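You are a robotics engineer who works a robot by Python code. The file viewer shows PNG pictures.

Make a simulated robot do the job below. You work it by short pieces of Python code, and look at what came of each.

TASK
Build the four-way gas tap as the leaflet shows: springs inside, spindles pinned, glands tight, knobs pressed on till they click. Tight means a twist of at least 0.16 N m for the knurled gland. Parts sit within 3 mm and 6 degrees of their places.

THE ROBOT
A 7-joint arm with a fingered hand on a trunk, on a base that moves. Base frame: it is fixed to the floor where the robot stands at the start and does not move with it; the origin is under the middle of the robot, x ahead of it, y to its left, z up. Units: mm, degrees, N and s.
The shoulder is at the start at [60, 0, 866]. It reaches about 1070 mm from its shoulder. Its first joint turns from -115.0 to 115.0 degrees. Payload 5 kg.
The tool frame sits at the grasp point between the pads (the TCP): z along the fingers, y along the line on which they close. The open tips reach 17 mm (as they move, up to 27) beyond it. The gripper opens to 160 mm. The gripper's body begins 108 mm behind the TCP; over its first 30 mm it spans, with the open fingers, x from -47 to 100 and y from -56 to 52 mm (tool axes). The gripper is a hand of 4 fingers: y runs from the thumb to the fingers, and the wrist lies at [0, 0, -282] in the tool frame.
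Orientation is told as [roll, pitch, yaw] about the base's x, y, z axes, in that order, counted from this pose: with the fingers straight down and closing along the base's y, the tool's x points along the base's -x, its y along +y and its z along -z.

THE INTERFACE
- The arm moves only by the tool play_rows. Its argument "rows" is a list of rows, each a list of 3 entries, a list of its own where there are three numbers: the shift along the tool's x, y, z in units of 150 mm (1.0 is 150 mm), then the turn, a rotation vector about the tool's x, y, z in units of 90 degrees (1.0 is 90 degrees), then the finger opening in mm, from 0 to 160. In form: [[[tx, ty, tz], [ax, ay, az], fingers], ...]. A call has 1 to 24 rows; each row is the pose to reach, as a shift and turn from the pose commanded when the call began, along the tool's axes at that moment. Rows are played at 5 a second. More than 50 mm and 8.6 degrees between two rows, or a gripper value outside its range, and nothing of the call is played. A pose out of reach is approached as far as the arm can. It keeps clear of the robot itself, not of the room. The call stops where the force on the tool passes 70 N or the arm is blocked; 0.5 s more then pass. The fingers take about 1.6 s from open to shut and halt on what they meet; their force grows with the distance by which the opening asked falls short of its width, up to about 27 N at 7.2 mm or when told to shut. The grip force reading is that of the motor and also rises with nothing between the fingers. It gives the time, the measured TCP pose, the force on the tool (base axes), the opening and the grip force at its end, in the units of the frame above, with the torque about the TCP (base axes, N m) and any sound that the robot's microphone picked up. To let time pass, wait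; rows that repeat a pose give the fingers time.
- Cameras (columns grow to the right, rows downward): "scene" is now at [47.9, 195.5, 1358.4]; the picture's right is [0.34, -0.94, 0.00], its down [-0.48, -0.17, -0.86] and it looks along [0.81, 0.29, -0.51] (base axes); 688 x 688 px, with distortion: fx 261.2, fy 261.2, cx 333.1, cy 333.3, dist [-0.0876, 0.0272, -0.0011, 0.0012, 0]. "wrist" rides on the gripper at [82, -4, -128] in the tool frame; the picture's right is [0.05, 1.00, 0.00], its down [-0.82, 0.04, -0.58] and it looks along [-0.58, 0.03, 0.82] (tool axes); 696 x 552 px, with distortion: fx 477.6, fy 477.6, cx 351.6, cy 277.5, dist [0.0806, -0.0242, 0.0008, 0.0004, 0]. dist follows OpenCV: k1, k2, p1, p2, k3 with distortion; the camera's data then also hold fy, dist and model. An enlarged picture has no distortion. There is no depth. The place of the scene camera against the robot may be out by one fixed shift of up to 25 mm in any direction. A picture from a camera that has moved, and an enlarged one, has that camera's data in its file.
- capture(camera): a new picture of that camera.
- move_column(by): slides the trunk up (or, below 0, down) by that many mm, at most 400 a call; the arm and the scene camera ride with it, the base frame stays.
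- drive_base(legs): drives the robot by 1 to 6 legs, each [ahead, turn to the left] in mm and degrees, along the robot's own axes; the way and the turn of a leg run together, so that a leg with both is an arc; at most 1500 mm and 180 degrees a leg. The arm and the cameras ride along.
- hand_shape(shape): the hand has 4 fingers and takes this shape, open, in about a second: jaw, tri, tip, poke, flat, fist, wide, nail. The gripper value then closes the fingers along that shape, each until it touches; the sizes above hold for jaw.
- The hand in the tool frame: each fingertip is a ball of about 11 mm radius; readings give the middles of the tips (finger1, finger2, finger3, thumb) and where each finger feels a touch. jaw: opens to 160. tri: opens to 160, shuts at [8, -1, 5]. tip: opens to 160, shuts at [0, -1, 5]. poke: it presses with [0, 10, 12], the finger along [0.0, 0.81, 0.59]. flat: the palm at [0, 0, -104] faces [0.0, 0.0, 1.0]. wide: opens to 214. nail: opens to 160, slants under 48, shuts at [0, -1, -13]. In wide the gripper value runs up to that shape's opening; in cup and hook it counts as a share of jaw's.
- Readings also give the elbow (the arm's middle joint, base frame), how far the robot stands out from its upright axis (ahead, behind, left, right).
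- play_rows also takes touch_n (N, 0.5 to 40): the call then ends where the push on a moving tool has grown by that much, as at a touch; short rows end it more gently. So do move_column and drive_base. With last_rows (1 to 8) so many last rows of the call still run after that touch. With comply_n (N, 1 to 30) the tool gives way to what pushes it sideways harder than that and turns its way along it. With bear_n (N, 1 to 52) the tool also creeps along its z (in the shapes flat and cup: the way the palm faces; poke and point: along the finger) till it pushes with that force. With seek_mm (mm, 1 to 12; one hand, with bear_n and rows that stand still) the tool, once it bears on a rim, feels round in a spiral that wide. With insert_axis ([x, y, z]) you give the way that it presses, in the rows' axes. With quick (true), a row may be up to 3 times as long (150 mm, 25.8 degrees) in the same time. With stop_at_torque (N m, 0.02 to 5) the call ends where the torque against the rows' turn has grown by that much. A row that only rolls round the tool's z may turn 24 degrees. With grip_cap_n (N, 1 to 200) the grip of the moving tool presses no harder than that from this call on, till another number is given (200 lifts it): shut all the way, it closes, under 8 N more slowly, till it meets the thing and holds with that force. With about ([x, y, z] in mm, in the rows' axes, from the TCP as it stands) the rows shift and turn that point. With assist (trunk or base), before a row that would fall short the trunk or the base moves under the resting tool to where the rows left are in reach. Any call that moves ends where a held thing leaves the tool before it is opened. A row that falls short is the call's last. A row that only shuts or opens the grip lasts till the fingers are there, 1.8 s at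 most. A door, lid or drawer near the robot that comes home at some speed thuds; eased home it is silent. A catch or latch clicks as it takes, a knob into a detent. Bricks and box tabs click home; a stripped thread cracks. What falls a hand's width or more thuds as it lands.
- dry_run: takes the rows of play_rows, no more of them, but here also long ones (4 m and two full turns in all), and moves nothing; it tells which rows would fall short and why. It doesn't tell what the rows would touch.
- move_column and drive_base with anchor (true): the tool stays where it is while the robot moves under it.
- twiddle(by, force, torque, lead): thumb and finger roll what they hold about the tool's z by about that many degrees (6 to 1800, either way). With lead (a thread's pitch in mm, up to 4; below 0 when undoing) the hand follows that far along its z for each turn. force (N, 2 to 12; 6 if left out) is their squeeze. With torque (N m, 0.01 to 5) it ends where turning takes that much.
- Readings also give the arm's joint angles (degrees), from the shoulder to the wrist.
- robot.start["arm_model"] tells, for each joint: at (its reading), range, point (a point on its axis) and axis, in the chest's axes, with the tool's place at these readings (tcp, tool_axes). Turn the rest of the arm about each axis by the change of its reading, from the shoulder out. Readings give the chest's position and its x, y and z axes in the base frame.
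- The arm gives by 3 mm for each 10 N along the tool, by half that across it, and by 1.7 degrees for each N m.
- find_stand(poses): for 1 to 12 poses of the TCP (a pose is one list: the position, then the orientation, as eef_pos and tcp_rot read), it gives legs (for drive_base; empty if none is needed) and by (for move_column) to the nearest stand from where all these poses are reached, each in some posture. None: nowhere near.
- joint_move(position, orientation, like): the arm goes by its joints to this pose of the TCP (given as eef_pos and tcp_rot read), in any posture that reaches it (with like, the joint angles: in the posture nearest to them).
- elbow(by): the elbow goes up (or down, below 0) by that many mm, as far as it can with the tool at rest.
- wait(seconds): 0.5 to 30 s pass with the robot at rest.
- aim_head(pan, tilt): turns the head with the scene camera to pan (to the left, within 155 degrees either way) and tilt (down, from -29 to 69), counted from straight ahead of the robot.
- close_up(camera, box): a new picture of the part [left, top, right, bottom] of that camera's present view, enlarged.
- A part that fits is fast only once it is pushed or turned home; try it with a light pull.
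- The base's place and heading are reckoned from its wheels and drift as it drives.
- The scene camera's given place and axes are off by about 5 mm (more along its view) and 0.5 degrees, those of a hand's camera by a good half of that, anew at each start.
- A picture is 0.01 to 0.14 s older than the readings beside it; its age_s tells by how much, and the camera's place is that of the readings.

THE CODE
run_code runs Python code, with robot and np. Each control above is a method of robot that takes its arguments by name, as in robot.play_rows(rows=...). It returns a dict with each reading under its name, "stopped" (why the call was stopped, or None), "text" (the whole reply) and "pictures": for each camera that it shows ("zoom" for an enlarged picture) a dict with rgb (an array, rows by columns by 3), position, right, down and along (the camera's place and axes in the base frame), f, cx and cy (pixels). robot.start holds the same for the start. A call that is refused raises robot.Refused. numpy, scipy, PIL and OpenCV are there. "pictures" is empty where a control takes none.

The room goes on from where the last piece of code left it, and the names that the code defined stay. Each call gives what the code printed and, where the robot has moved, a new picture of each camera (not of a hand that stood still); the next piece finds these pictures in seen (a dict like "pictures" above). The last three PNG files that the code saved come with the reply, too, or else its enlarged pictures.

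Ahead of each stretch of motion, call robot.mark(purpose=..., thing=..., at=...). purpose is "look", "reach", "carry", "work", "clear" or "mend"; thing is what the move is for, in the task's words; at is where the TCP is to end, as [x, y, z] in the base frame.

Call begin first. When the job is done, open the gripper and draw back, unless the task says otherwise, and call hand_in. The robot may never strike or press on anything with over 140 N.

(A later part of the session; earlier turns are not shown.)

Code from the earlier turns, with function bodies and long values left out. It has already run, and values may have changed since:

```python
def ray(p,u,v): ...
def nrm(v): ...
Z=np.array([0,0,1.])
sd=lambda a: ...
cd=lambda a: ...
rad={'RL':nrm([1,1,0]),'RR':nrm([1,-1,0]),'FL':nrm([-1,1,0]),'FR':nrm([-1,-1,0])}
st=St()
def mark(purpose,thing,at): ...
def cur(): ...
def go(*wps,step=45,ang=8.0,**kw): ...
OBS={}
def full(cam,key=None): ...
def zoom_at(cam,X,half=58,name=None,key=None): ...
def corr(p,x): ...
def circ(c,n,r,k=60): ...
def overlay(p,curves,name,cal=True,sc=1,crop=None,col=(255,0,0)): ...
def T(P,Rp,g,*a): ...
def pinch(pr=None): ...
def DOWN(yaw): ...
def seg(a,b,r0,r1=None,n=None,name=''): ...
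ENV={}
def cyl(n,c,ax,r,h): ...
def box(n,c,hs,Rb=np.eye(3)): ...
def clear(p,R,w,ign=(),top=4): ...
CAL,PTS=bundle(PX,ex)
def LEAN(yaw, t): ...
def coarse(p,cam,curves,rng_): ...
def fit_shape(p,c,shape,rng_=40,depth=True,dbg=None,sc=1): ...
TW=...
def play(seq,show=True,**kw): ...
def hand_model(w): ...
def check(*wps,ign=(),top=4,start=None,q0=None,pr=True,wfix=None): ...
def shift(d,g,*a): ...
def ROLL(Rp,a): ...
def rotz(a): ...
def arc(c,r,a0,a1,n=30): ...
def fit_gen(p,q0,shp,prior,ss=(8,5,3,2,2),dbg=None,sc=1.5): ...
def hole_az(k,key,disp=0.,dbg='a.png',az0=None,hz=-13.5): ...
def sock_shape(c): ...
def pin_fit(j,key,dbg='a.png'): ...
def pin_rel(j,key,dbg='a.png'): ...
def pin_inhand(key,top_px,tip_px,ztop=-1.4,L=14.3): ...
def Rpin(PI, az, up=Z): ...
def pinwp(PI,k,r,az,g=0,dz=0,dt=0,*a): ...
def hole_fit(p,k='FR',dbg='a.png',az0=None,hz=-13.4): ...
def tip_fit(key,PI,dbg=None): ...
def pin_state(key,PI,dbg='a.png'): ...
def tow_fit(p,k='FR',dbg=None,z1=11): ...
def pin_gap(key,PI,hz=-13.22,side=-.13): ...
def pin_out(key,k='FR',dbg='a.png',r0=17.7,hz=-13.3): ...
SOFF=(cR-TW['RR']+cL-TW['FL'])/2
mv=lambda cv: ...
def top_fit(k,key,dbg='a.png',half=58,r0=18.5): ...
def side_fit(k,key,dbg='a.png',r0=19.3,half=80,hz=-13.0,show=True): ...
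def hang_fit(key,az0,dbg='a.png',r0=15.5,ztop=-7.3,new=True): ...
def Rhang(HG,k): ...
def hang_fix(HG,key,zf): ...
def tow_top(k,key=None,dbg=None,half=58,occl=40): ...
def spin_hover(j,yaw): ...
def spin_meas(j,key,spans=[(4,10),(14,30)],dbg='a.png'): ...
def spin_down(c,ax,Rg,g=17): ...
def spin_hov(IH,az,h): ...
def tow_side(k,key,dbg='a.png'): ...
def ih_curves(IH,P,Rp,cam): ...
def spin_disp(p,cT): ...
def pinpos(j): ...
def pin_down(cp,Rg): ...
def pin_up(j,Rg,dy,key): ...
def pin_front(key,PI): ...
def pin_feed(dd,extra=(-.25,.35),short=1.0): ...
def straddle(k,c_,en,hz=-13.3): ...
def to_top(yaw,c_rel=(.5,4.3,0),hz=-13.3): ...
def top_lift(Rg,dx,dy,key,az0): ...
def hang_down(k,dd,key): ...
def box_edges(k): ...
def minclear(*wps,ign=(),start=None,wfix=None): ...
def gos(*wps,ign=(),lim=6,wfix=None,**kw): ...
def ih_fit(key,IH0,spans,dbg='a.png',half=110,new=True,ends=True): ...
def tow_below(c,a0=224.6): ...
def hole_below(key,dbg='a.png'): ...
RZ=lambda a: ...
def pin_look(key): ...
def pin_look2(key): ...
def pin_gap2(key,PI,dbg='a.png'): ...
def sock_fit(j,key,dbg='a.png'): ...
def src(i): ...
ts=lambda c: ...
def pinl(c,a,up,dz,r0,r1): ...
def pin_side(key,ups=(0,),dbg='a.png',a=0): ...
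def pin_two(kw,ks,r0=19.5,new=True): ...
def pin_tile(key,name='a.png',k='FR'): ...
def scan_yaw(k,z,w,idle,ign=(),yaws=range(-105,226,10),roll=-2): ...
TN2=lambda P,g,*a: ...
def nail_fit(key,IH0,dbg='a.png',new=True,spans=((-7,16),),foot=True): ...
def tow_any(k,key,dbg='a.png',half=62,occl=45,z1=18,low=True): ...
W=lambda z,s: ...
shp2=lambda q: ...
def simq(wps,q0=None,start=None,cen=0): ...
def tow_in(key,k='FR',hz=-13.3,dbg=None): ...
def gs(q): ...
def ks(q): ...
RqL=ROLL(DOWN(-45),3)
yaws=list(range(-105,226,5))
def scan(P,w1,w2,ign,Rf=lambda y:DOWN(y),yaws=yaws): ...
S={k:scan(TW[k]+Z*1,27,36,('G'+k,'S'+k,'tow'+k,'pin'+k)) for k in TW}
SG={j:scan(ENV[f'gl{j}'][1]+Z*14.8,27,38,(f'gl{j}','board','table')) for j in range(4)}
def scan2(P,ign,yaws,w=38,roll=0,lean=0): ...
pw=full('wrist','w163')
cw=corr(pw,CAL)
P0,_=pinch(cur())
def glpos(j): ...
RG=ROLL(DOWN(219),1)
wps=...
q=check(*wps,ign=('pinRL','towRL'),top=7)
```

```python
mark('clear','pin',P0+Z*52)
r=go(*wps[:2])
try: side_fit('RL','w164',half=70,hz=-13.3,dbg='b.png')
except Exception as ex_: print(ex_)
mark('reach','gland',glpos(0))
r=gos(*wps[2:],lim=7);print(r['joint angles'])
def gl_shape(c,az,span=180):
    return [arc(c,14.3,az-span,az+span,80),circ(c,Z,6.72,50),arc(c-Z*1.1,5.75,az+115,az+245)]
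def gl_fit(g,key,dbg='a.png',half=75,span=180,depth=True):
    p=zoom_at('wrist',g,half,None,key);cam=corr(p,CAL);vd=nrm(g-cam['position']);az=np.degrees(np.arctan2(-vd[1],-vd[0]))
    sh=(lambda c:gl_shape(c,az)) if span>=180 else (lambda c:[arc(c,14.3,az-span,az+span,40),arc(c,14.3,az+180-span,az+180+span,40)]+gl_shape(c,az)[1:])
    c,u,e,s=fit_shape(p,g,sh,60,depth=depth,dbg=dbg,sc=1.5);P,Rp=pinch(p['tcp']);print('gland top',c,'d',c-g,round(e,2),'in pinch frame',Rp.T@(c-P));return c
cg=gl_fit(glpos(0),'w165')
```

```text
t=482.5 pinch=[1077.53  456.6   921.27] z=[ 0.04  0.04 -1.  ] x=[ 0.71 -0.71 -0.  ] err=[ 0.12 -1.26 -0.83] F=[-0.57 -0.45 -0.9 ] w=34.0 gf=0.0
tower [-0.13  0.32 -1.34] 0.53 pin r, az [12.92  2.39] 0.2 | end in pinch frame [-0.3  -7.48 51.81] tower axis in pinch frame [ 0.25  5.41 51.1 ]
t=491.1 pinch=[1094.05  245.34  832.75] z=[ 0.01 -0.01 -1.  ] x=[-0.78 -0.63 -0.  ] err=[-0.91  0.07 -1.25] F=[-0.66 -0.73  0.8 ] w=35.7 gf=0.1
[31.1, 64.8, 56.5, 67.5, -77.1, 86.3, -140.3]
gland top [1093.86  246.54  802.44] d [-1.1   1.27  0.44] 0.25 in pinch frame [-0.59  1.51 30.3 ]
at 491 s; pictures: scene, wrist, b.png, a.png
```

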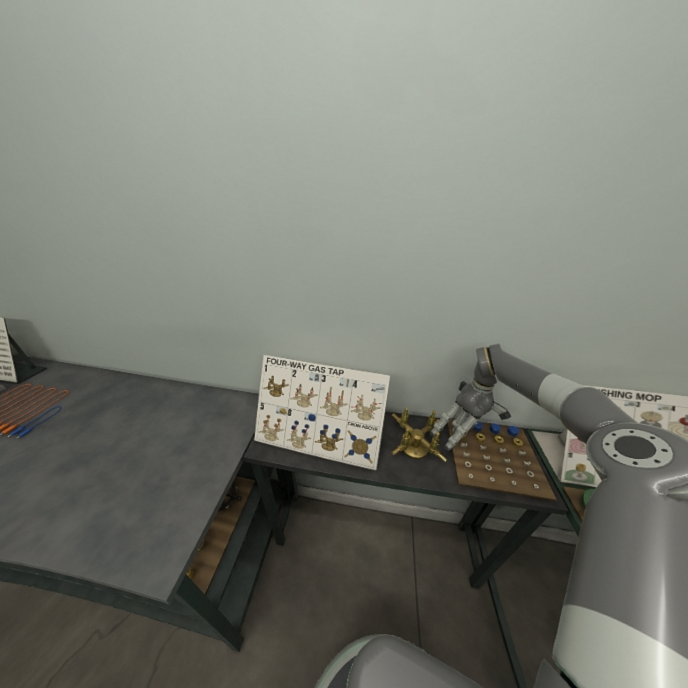

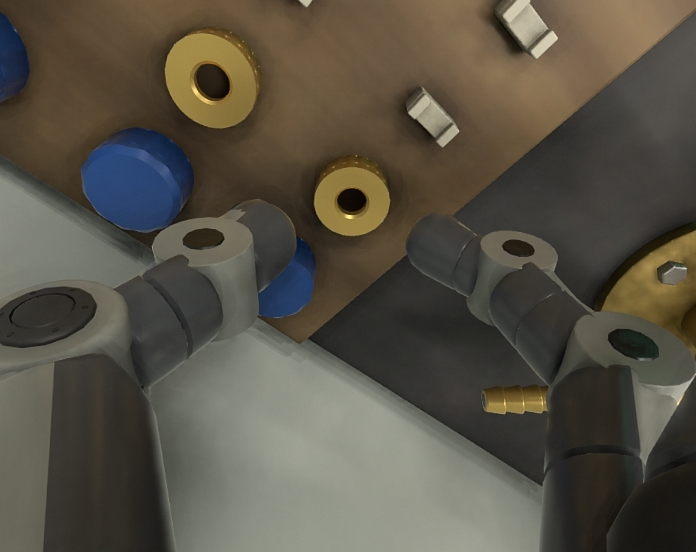

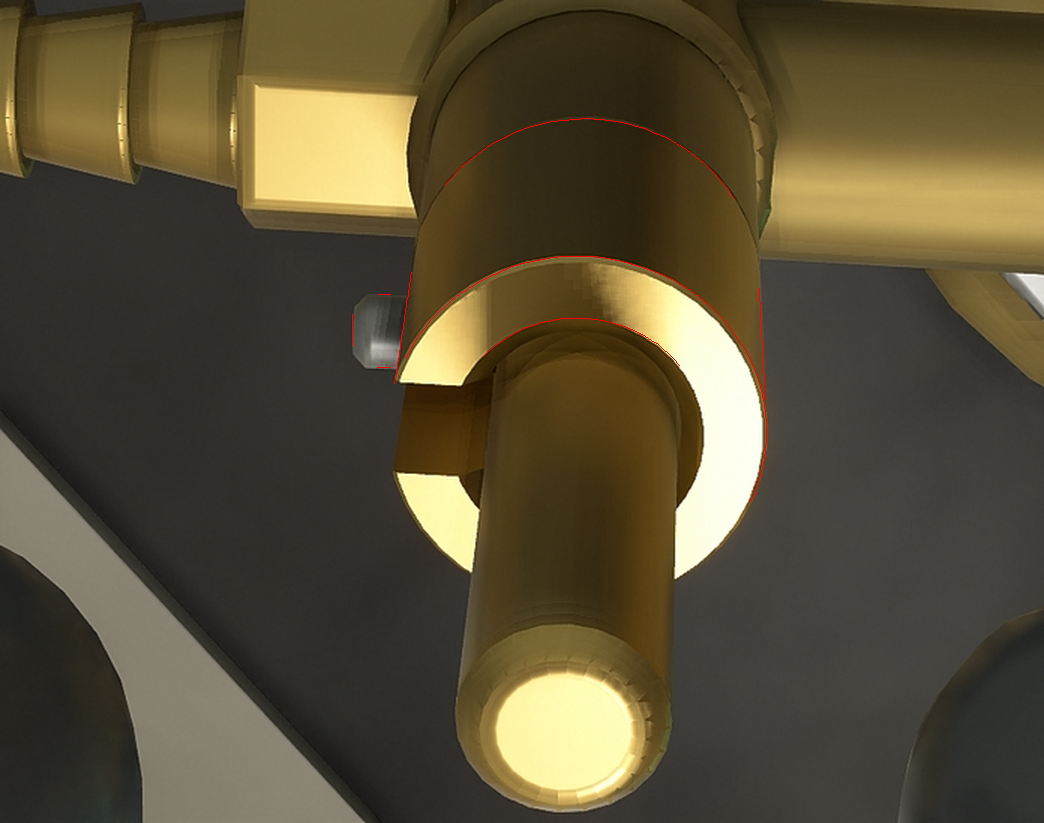

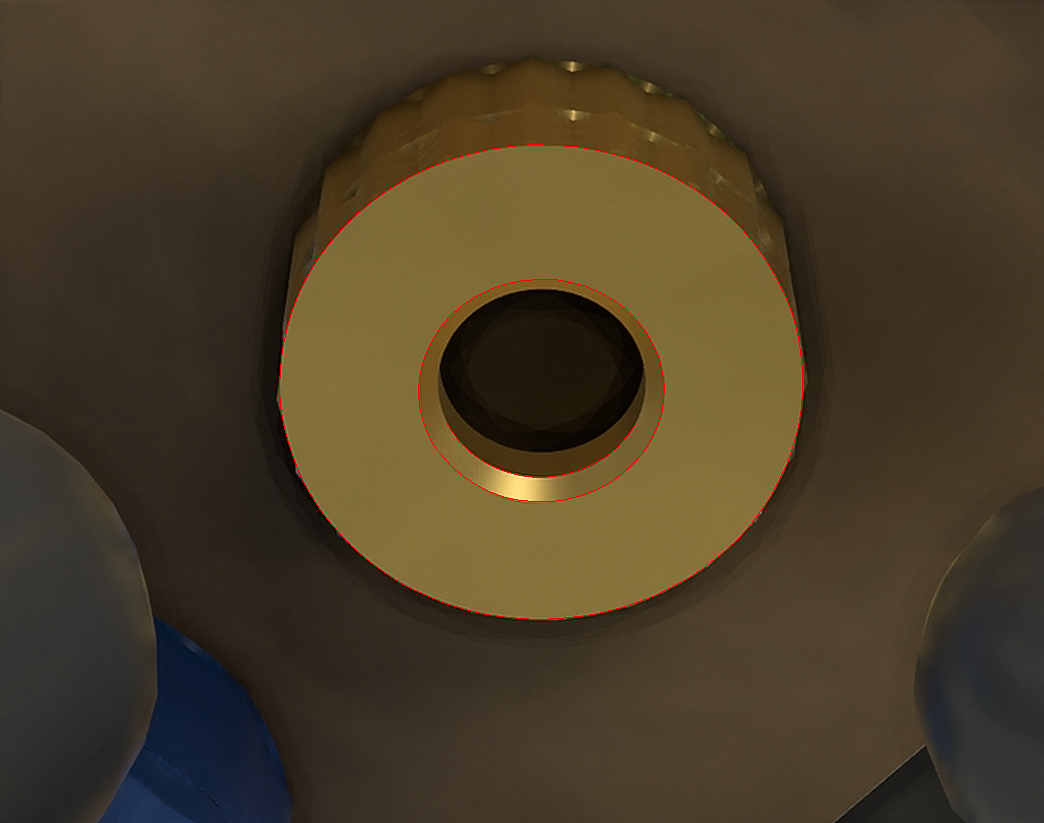

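```python
def gl_down(cg,key):
    P,Rp=pinch();a=Rp.T@(cg-P);d=cg-P-Rp[:,1]*.2;d[2]+=1.0
    r=go(shift(d+Z*6,36,12),shift(d,36,1.5),touch_n=2)
    return gl_fit(cg,key,span=50,half=80)
cg=gl_down(cg,'w166');print(st.r['fingertips'])
```

```text
t=493.1 pinch=[1095.84  245.84  804.24] z=[ 0.01 -0.01 -1.  ] x=[-0.78 -0.63 -0.  ] err=[ 0.94 -0.48 -0.44] F=[-0.09 -0.29  0.5 ] w=36.0 gf=0.0
   | touch: [-, -, -, [4.5, -34.5, 19.3]]
gland top [1094.93  246.47  802.78] d [ 1.07 -0.07  0.34] 0.24 in pinch frame [0.32 1.09 1.45]
[[29.8, 124.7, -15.3], [0.0, 27.9, 5.4], [-30.1, 124.2, -14.6], [0.5, -30.1, 4.8]]
at 493 s; pictures: scene, wrist, a.png
```

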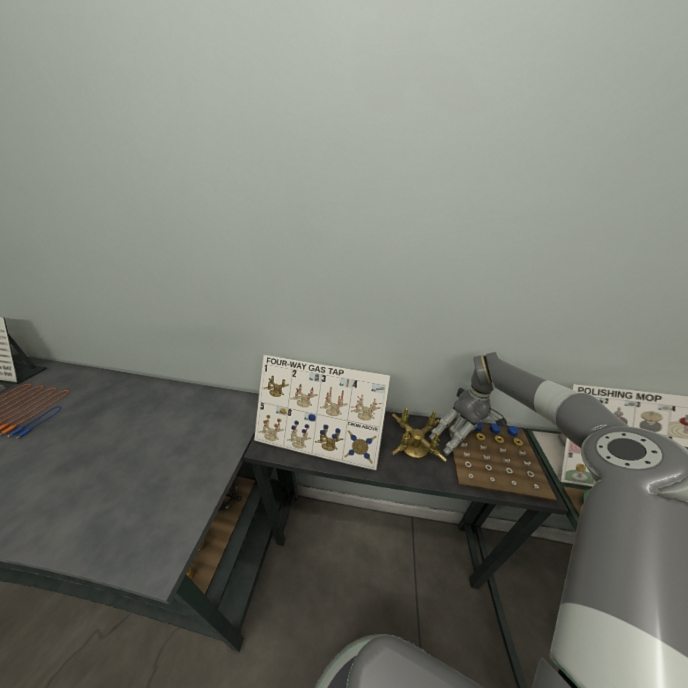

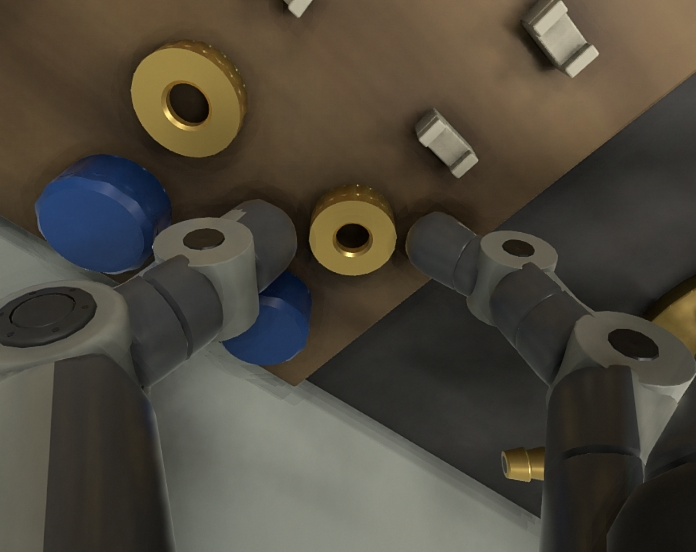

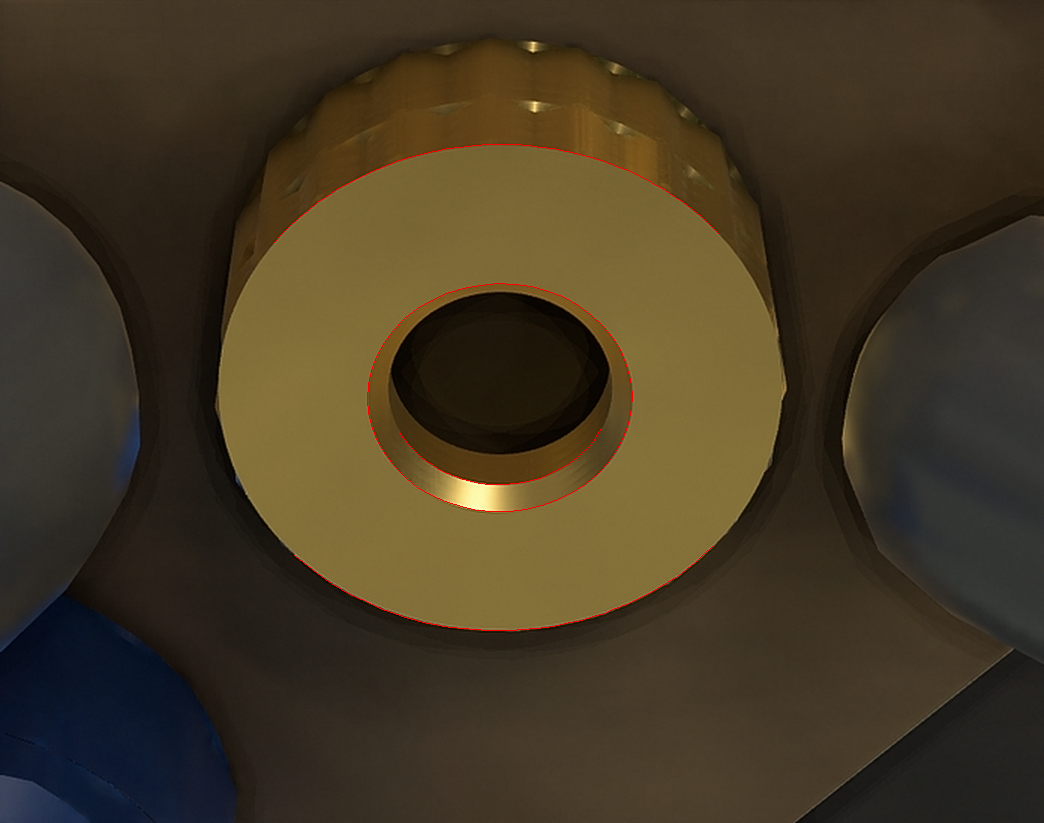

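```python
p0,R0=cur();dc=RG@np.array([.2,.4,0])-Z*.3
mark('carry','gland',TW['FR']+Z*10)
r=play([(p0+dc,R0,0),(p0+dc+Z*4,R0,0),(p0+dc+Z*14,R0,0),(p0+dc+Z*30,R0,0)],grip_cap_n=7)
ENV.pop('gl0',None);st.idle=95;print(st.r['fingertips'])
def gl_hand(key,dbg='a.png',g0=(0,.7,1.5),tilt=(0,0)):
    P,Rp=pinch();p=zoom_at('wrist',P+Rp@np.array(g0)+Rp[:,2]*3,80,None,key);cam=corr(p,CAL);P,Rp=pinch(p['tcp'])
    def geo(q): return q[:3],nrm(np.r_[q[3:5]/57.3,1])
    def shp(q):
        c,a=geo(q);c=P+Rp@c;a=Rp@a;x=nrm(Rp[:,0]-a*(Rp[:,0]@a));y=np.cross(a,x)
        A=lambda a0,a1,n=30:np.outer(cd(np.linspace(a0,a1,n)),x)+np.outer(sd(np.linspace(a0,a1,n)),y)
        return [c+14.3*A(-50,50,40),c+14.3*A(125,235,40),c+6.72*A(0,360,50),c+a*1.1+5.75*A(115,245),c+a*11.8+14.25*A(-45,45,40)]
    q=np.r_[g0,tilt].astype(float);d,_=coarse(p,cam,shp(q)[:3],50);zc=(P-cam['position'])@cam['along'];q[:3]+=Rp.T@(d[0]*cam['right']+d[1]*cam['down'])*zc/cam['f']
    q,e=fit_gen(p,q,lambda q:shp(q)[:4],[.05,.05,.05,.02,.02],ss=(10,6,3,2,2))
    overlay(p,shp(q),dbg,sc=1.5);print('gland top in pinch frame',q[:3],'tilt',q[3:],round(e,2));return geo(q)
GH=gl_hand('w167')
```

```text
t=495.1 pinch=[1094.19  245.49  832.38] z=[ 0.01 -0.01 -1.  ] x=[-0.78 -0.63 -0.  ] err=[-0.3  -1.02 -2.  ] F=[ 0.01 -0.63  0.2 ] w=6.4 gf=0.1
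   | stopped in row 4: the held thing left the tool; the commanded pose is now the measured one
[[29.9, 121.8, -13.6], [-0.2, 13.8, 6.2], [-30.0, 123.2, -14.3], [0.4, -17.0, 3.9]]
gland top in pinch frame [-8.82  0.02  8.5 ] tilt [-14.21   4.4 ] 0.37
at 495 s; pictures: scene, wrist, a.png
```

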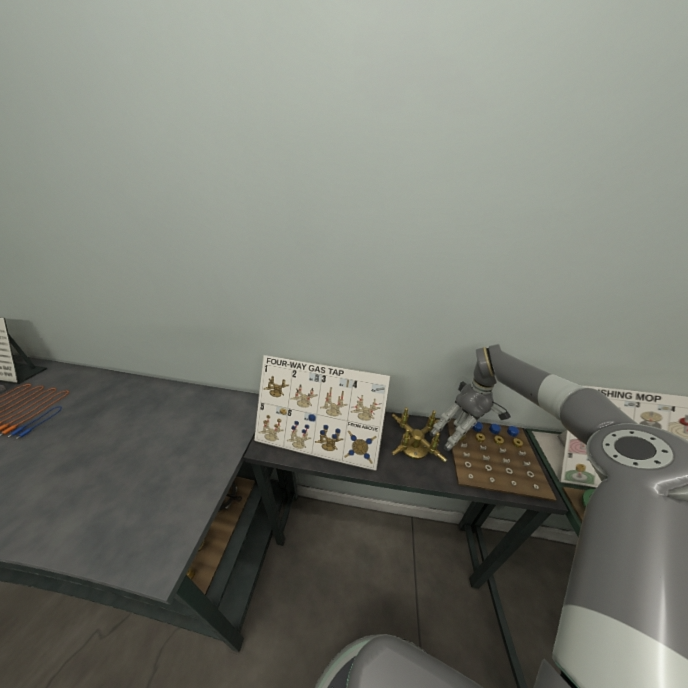

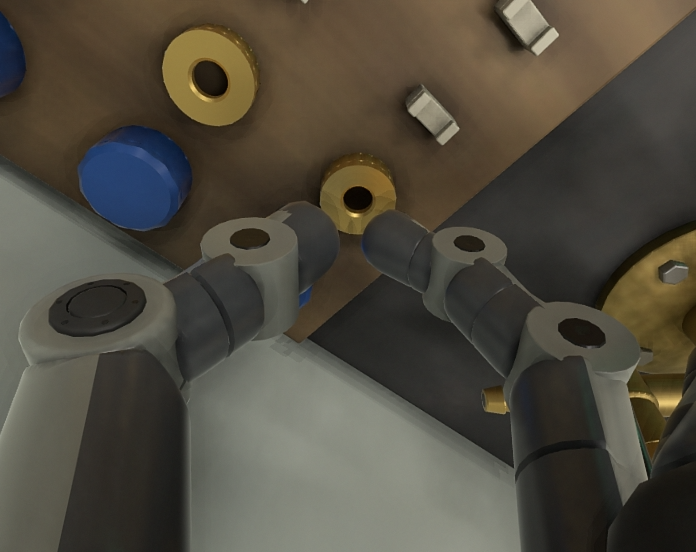

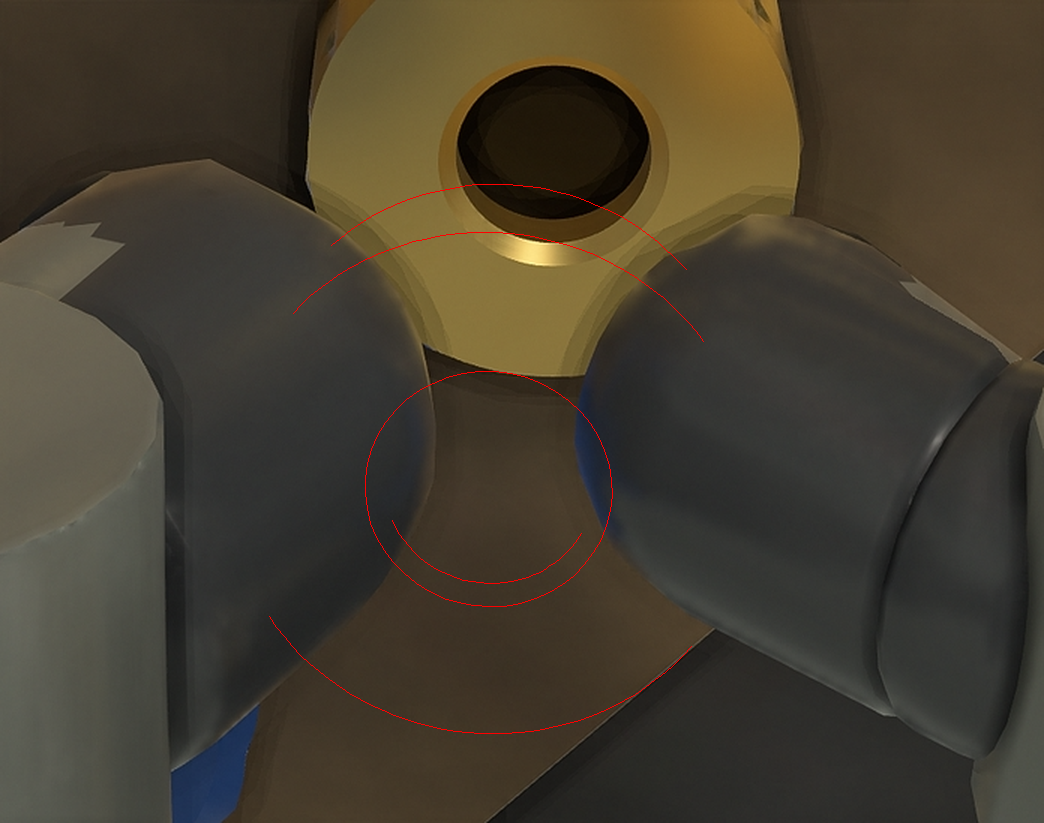

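```python
cyl('gl0',np.r_[cg[:2],790],Z,14.5,12);st.idle=125
p=zoom_at('wrist',cg,75,None,'w168');cam=corr(p,CAL);vd=nrm(cg-cam['position']);az=np.degrees(np.arctan2(-vd[1],-vd[0]))
c,u,e_,s=fit_shape(p,cg,lambda c:[arc(c,14.3,az-100,az+100,80),arc(c,14.3,az+165,az+195,14)]+gl_shape(c,az)[1:],90,dbg='b.png',sc=1.2);print(c,e_)
mark('mend','gland',c)
P,Rp=pinch();d=c-P-Rp[:,1]*.4;d[2]+=0.6
r=go(shift(d*[1,1,0]-Z*6,36,2),shift(d+Z*6,36,8),shift(d,36,1.5),touch_n=2)
cg=gl_fit(c,'w169',span=50,half=80)
```

```text
[1091.74  247.71  802.83] 0.2443022657476015
t=498.2 pinch=[1092.95  248.61  804.7 ] z=[ 0.01 -0.01 -1.  ] x=[-0.78 -0.63 -0.  ] err=[0.96 1.22 1.26] F=[-0.79  0.47  0.6 ] w=35.1 gf=0.0
   | touch: [-, -, -, [4.2, -34.3, 19.1]]
   | stopped in row 11: the force on the tool changed by as much as was asked; the commanded pose now lies on the row's line, as far along as the tool got
gland top [1091.98  248.37  803.15] d [0.24 0.66 0.32] 0.24 in pinch frame [0.91 0.45 1.54]
at 498 s; pictures: scene, wrist, b.png, a.png
```

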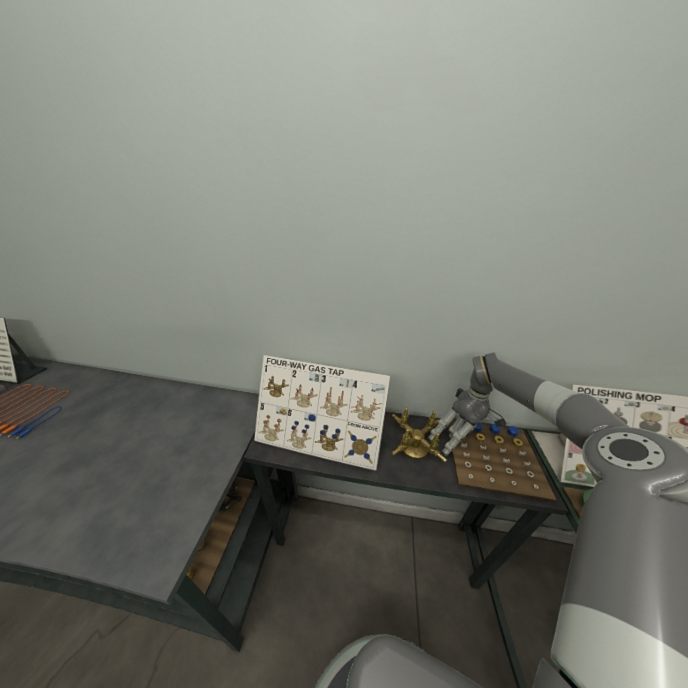

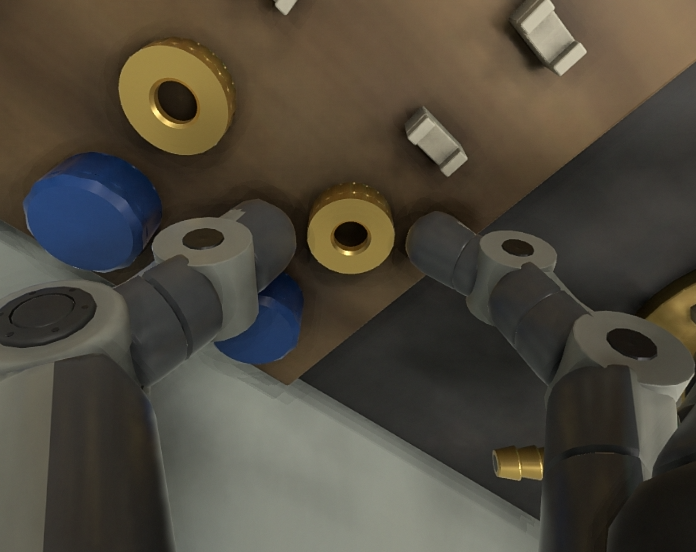

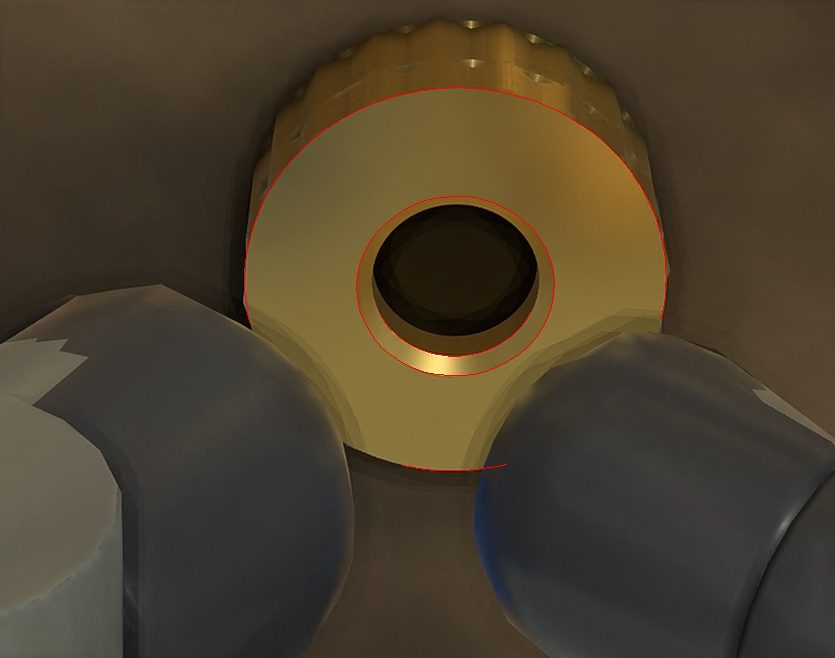

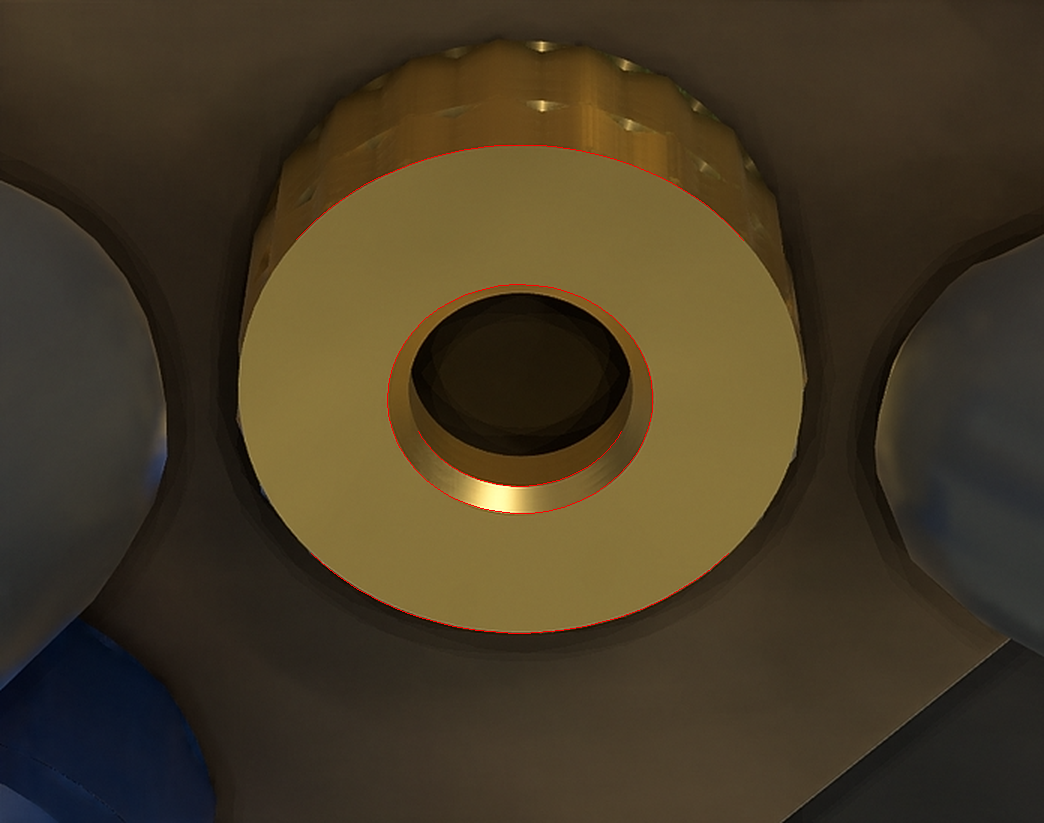

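```python
p0,R0=cur();dc=RG@np.array([.6,0,0])-Z*.7
r=play([(p0+dc,R0,0),(p0+dc,R0,0)],grip_cap_n=7);print(st.r['fingertips'])
GH=gl_hand('w170')
```

```text
t=499.7 pinch=[1092.67  247.41  803.53] z=[ 0.01 -0.01 -1.  ] x=[-0.78 -0.63 -0.  ] err=[1.14 0.41 0.23] F=[ 1.11 -0.46  3.  ] w=24.2 gf=6.7
   | touch: [-, [0.0, 12.7, 7.0], -, [1.1, -18.1, 9.9]]
[[29.5, 110.5, -4.9], [0.0, 20.3, 5.7], [-29.7, 109.9, -3.7], [0.3, -25.2, 3.4]]
gland top in pinch frame [-0.05 -0.25  1.47] tilt [0.13 2.1 ] 0.21
at 500 s; pictures: scene, wrist, a.png
```

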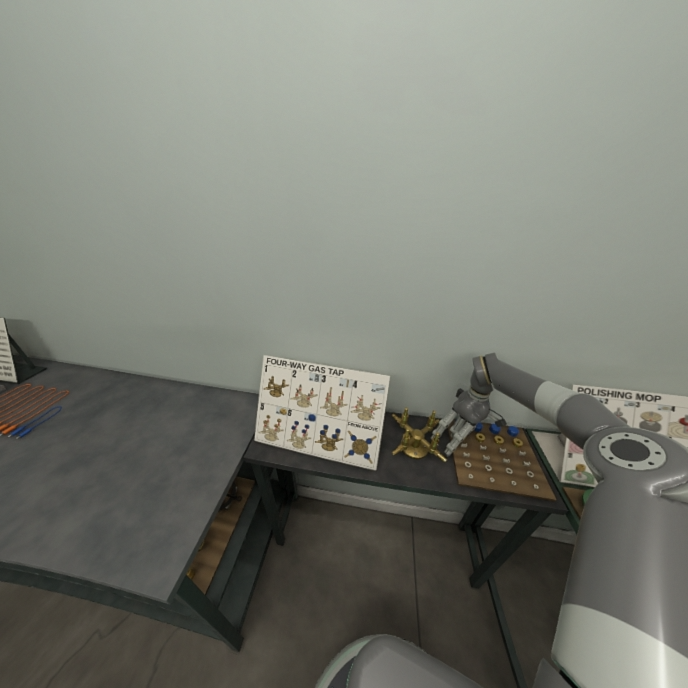

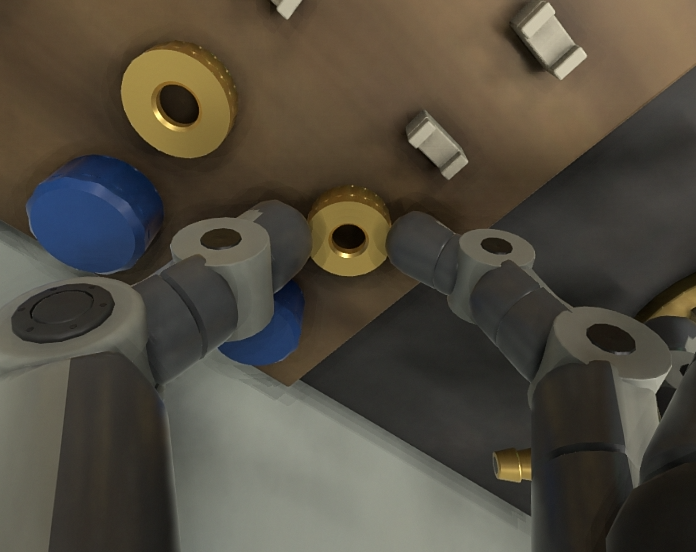

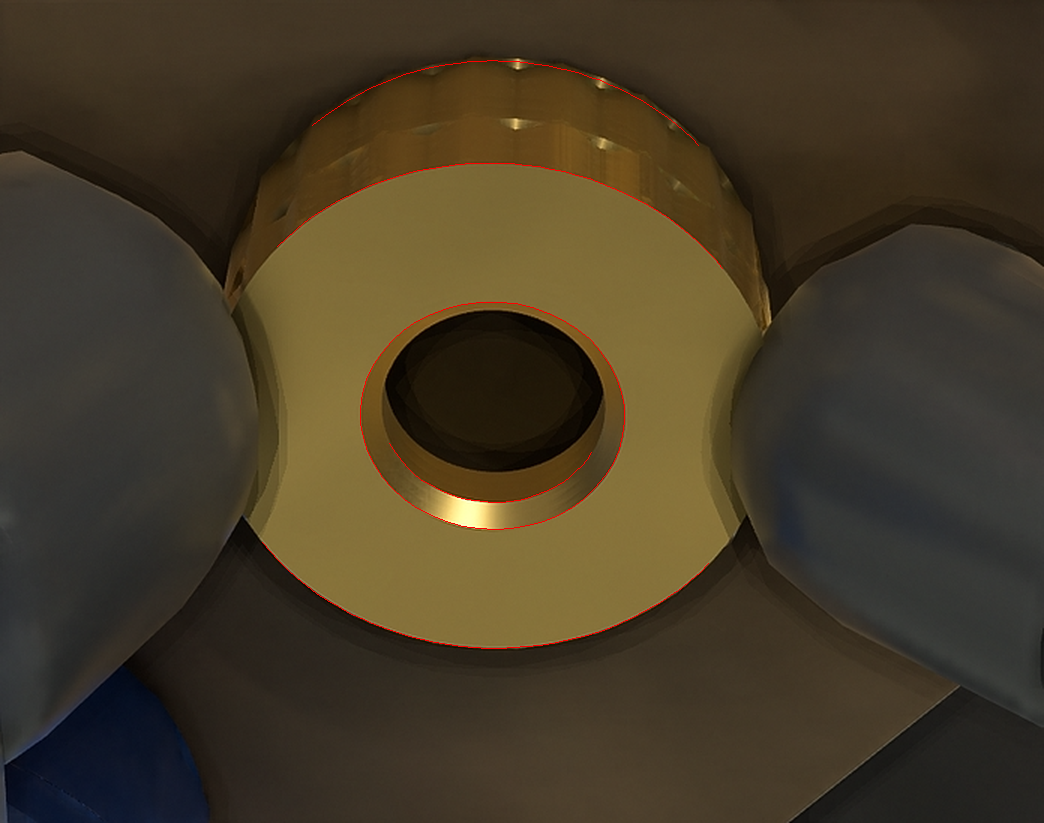

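```python
mark('carry','gland',TW['FR']+Z*10)
r=go(shift(Z*5,0,5),shift(Z*30,0,13));print(st.r['fingertips'])
ENV.pop('gl0',None);st.idle=95
GH=gl_hand('w171')
```

```text
t=500.9 pinch=[1093.18  248.28  823.81] z=[ 0.01 -0.01 -1.  ] x=[-0.78 -0.63 -0.  ] err=[ 1.66  1.27 -9.49] F=[-0.25  0.19  0.6 ] w=6.6 gf=0.1
   | stopped in row 3: the held thing left the tool; the commanded pose is now the measured one
[[29.2, 123.3, -13.7], [0.4, 13.9, 6.4], [-30.2, 123.3, -13.1], [-0.3, -17.1, 3.7]]
gland top in pinch frame [2.17 1.42 5.83] tilt [-0.86 -3.05] 0.52
at 501 s; pictures: scene, wrist, a.png
```

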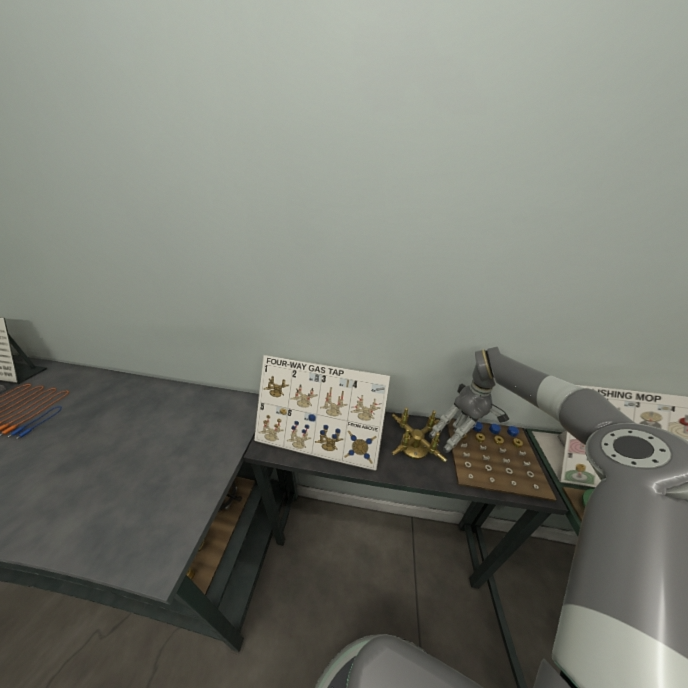

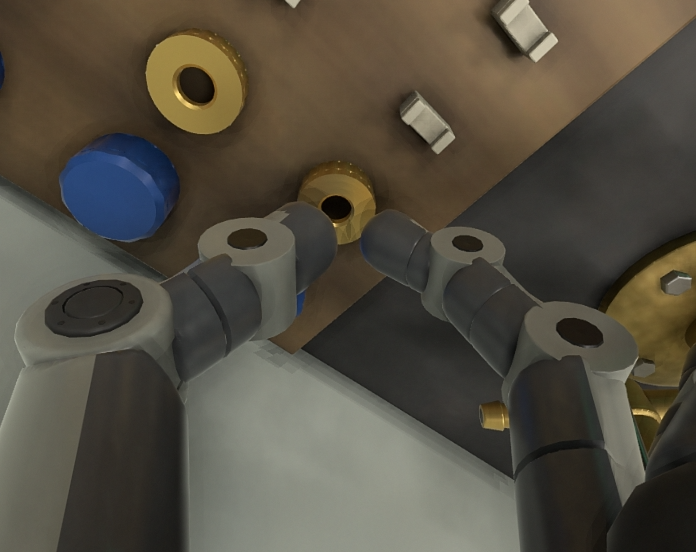

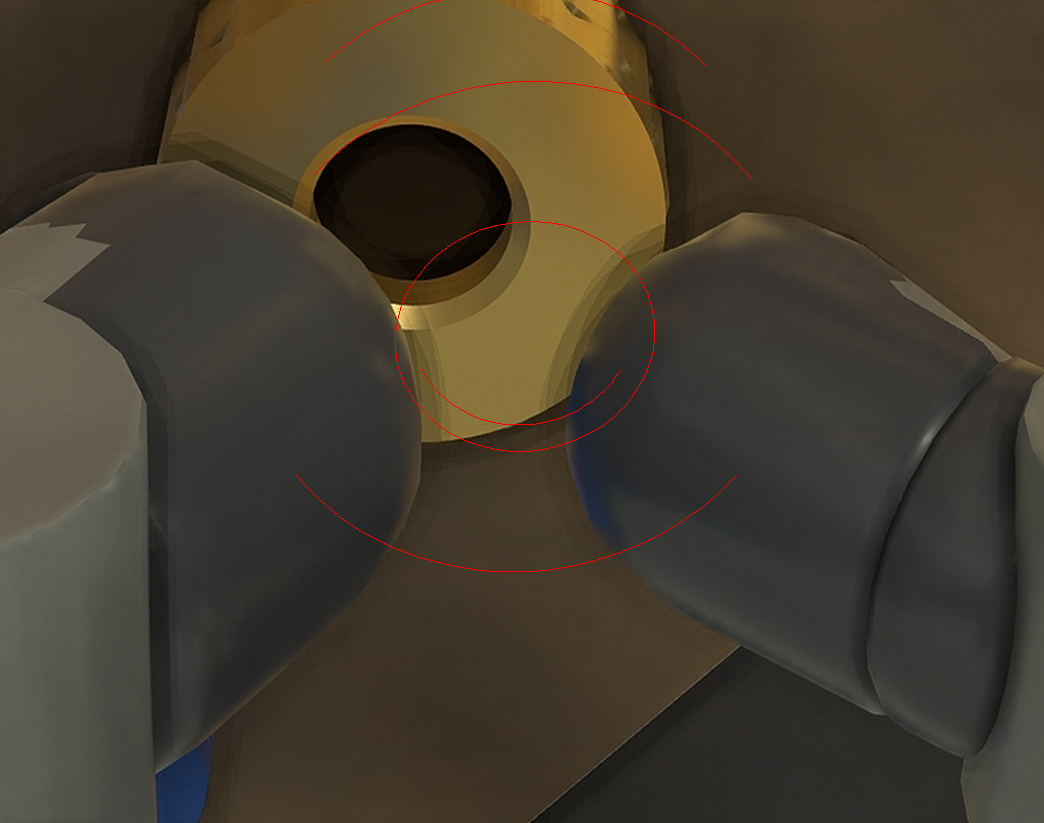

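```python
st.idle=125
p=zoom_at('wrist',cg,75,None,'w172');cam=corr(p,CAL);vd=nrm(cg-cam['position']);az=np.degrees(np.arctan2(-vd[1],-vd[0]))
c,u,e_,s=fit_shape(p,cg+np.array([3,-4,0]),lambda c:[arc(c,14.3,az-90,az+60,80),arc(c,6.72,az-150,az+60,40)],90,dbg='b.png',sc=1.0);print('gland 0 now',c,e_)
cg=c;cyl('gl0',np.r_[cg[:2],790],Z,14.5,12)
pw=OBS['w134'];cw=corr(pw,CAL);p0,R0=pw['tcp'];cs=corr(OBS['s134'],CAL)
def tp(cam,u,v,x,off=0):
    o,d=ray(cam,u,v);o=R0.T@(o-off-p0);d=R0.T@d;return o+d*(x-o[0])/d[0]
for h in(13,14,15,16,17):
    print(h,'thumb hub',tp(cw,152.5,243,h),'scene',tp(cs,271,190,-h,SOFF),'edges',tp(cw,97.5,252,h),tp(cw,203.5,243,h),tp(cw,150,271,h))
for h in(11,12,13,14,15):
    print(h,'finger hub',tp(cw,521,261.5,h),'edges',tp(cw,481.5,259,h),tp(cw,562.5,268,h),'far face low edge',tp(cw,505,346,-h))
print(tp(cw,172,347,-15))
```

```text
gland 0 now [1096.23  244.44  801.71] 0.23705523228648342
13 thumb hub [ 13.   -52.89 -20.43] scene [-13.   -51.81 -22.03] edges [ 13.   -64.45 -25.73] [ 13.   -40.09 -19.41] [ 13.   -49.3  -33.17]
14 thumb hub [ 14.   -52.18 -22.03] scene [-14.   -50.07 -24.11] edges [ 14.   -63.57 -27.25] [ 14.   -39.56 -21.03] [ 14.   -48.64 -34.59]
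15 thumb hub [ 15.   -51.47 -23.63] scene [-15.   -48.34 -26.2 ] edges [ 15.   -62.69 -28.77] [ 15.   -39.04 -22.65] [ 15.   -47.98 -36.  ]
16 thumb hub [ 16.   -50.75 -25.24] scene [-16.   -46.6  -28.28] edges [ 16.  -61.8 -30.3] [ 16.   -38.51 -24.26] [ 16.   -47.32 -37.41]
17 thumb hub [ 17.   -50.04 -26.84] scene [-17.   -44.87 -30.37] edges [ 17.   -60.92 -31.82] [ 17.   -37.99 -25.88] [ 17.   -46.66 -38.83]
11 finger hub [ 11.    45.72 -19.59] edges [ 11.    35.1  -19.03] [ 11.    56.01 -22.1 ] far face low edge [-11.    43.74 -29.64]
12 finger hub [ 12.    45.   -21.16] edges [ 12.    34.54 -20.61] [ 12.    55.15 -23.63] far face low edge [-12.    44.26 -28.56]
13 finger hub [ 13.    44.29 -22.73] edges [ 13.    33.98 -22.18] [ 13.    54.29 -25.16] far face low edge [-13.    44.78 -27.48]
14 finger hub [ 14.    43.58 -24.29] edges [ 14.    33.42 -23.76] [ 14.    53.43 -26.69] far face low edge [-14.    45.3  -26.39]
15 finger hub [ 15.    42.86 -25.86] edges [ 15.    32.86 -25.33] [ 15.    52.57 -28.22] far face low edge [-15.    45.82 -25.31]
[-15.   -49.67 -29.99]
at 501 s; pictures: b.png
```

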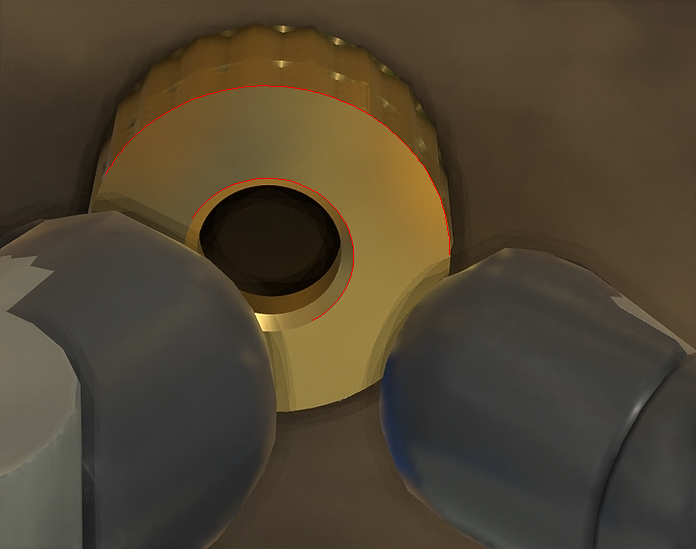

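```python
_hand_model_old=hand_model
def hubpts(c,r,h,name):
    a=np.arange(0,360,15);return [(np.array([x,c[1]+r*cd(b),c[2]+r*sd(b)]),0.,name) for b in a for x in np.linspace(-h,h,7)]
_cache={}
def hand_model(w):
    key=(round(w,1),st.shape,st.idle)
    if key in _cache: return _cache[key]
    C_,r_,nm=_hand_model_old(w)
    if st.shape=='nail' and w<48:
        keep=[i for i,n in enumerate(nm) if not n.startswith(('thumb','finger'))]
        tt=np.array([0,-14.3-w/2,-14.]);ft=np.array([0,10.4+w/2,-12.]);td=tt+[0,-23.8,-5.5];fd=ft+[0,25,-7];tm=np.array([0,-61.5-.35*w,-54]);fm=np.array([0,60+.25*w,-55])
        S=seg(tt,td,12.8,12.5,name='thumb')+hubpts(td,13,12.5,'thumbhub')+seg(td,tm,13,name='thumb')+hubpts(tm,16.6,16,'thumbbig')+seg(tm,[0,-35,-108],15,name='thumb')
        S+=seg(ft,fd,11,10.5,name='finger')+hubpts(fd,10.7,11,'fingerhub')+seg(fd,fm,11,name='finger')+hubpts(fm,13,13,'fingerbig')+seg(fm,[0,33,-108],12,name='finger')
        C_=np.r_[C_[keep],[s[0] for s in S]];r_=np.r_[r_[keep],[s[1] for s in S]];nm=[nm[i] for i in keep]+[s[2] for s in S]
    _cache[key]=(C_,r_,nm);return _cache[key]
st.shape='nail';st.idle=125
NO3=np.array([0,-1.05,-1.])
near=lambda P:[k for k,e in ENV.items()]
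def nail_clear(g,yaw,s,gone,w=33,lean=0,top=1):
    R=LEAN(yaw,lean);P=np.r_[g[:2],790.]+DOWN(yaw)[:,1]*s
    return clear(P-R@NO3,R,w,tuple(gone)+('board',),top)
import itertools
for j,gone in((0,[0]),(1,[0,1]),(2,[0,1,2]),(3,[0,1,2,3]),(3,[3]),(2,[2,3]),(1,[1,2,3])):
    res=[]
    for yaw in range(180,251,3):
        for s in(-20,-14,-8,-4,0,4,8,14,20):
            m=nail_clear(glpos(j),yaw,s,[f'gl{i}' for i in gone])[0];res.append((m[0],yaw,s,m[1],m[2]))
    print('gland',j,'gone',gone)
    for lim in(0,4,8,20): print('   |s|<=',lim,sorted([r_ for r_ in res if abs(r_[2])<=lim],reverse=True)[:2])
st.shape='tip'
```

```text
gland 0 gone [0]
   |s|<= 0 [(-3.5, 234, 0, 'knob1', 'thumbhub'), (-4.5, 237, 0, 'knob0', 'thumb')]
   |s|<= 4 [(-2.5, 234, 4, 'knob0', 'thumb'), (-2.6, 231, 4, 'knob1', 'thumbhub')]
   |s|<= 8 [(0.5, 225, 8, 'knob1', 'thumbhub'), (0.1, 228, 8, 'knob1', 'thumbhub')]
   |s|<= 20 [(1.3, 228, 14, 'knob0', 'thumb'), (1.0, 228, 20, 'knob0', 'thumb')]
gland 1 gone [0, 1]
   |s|<= 0 [(-2.7, 234, 0, 'knob2', 'thumbhub'), (-4.5, 201, 0, 'knob2', 'thumbhub')]
   |s|<= 4 [(-1.7, 207, 4, 'knob2', 'thumbhub'), (-1.8, 231, 4, 'cup0', 'f1')]
   |s|<= 8 [(-1.6, 231, 8, 'cup0', 'f1'), (-1.7, 207, 4, 'knob2', 'thumbhub')]
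   |s|<= 20 [(2.5, 183, 20, 'gl2', 'thumbhub'), (2.2, 186, 20, 'gl2', 'thumbhub')]
gland 2 gone [0, 1, 2]
   |s|<= 0 [(-2.7, 234, 0, 'knob3', 'thumbhub'), (-4.5, 201, 0, 'knob3', 'thumbhub')]
   |s|<= 4 [(-1.8, 231, 4, 'cup1', 'f1'), (-2.4, 234, 4, 'knob2', 'thumb')]
   |s|<= 8 [(-1.6, 231, 8, 'cup1', 'f1'), (-1.8, 231, 4, 'cup1', 'f1')]
   |s|<= 20 [(-0.1, 192, 20, 'crA0', 'f1'), (-0.4, 231, 20, 'knob2', 'thumb')]
gland 3 gone [0, 1, 2, 3]
   |s|<= 0 [(1.2, 192, 0, 'crB1', 'f1'), (-0.1, 201, 0, 'crA1', 'f1')]
   |s|<= 4 [(3.6, 201, -4, 'crA1', 'f1'), (2.5, 195, -4, 'crA1', 'f1')]
   |s|<= 8 [(7.0, 201, -8, 'crA2', 'f1'), (5.5, 195, -8, 'wall', 'box')]
   |s|<= 20 [(7.0, 201, -8, 'crA2', 'f1'), (5.5, 195, -8, 'wall', 'box')]
gland 3 gone [3]
   |s|<= 0 [(-0.6, 219, 0, 'crB1', 'f3'), (-1.3, 204, 0, 'crB1', 'f3')]
   |s|<= 4 [(-0.5, 219, 4, 'crB2', 'finger'), (-0.6, 219, 0, 'crB1', 'f3')]
   |s|<= 8 [(-0.5, 219, 4, 'crB2', 'finger'), (-0.6, 219, 0, 'crB1', 'f3')]
   |s|<= 20 [(1.6, 183, -20, 'crB1', 'f1'), (-0.4, 231, 20, 'knob3', 'thumb')]
gland 2 gone [2, 3]
   |s|<= 0 [(-2.7, 234, 0, 'knob3', 'thumbhub'), (-4.6, 237, 0, 'knob2', 'thumb')]
   |s|<= 4 [(-1.8, 231, 4, 'cup1', 'f1'), (-2.4, 234, 4, 'knob2', 'thumb')]
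   |s|<= 8 [(-1.6, 231, 8, 'cup1', 'f1'), (-1.8, 231, 4, 'cup1', 'f1')]
   |s|<= 20 [(0.2, 183, -20, 'gl0', 'f3'), (-0.4, 231, 20, 'knob2', 'thumb')]
gland 1 gone [1, 2, 3]
   |s|<= 0 [(-2.7, 234, 0, 'knob2', 'thumbhub'), (-3.7, 198, 0, 'gl0', 'fingerhub')]
   |s|<= 4 [(-1.5, 201, 4, 'knob2', 'thumbhub'), (-1.7, 207, 4, 'knob2', 'thumbhub')]
   |s|<= 8 [(-0.9, 201, 8, 'gl0', 'fingerhub'), (-1.5, 201, 4, 'knob2', 'thumbhub')]
   |s|<= 20 [(1.7, 180, -20, 'wall', 'box'), (0.8, 183, -20, 'wall', 'box')]
at 501 s; pictures: none, as the robot has not moved
```

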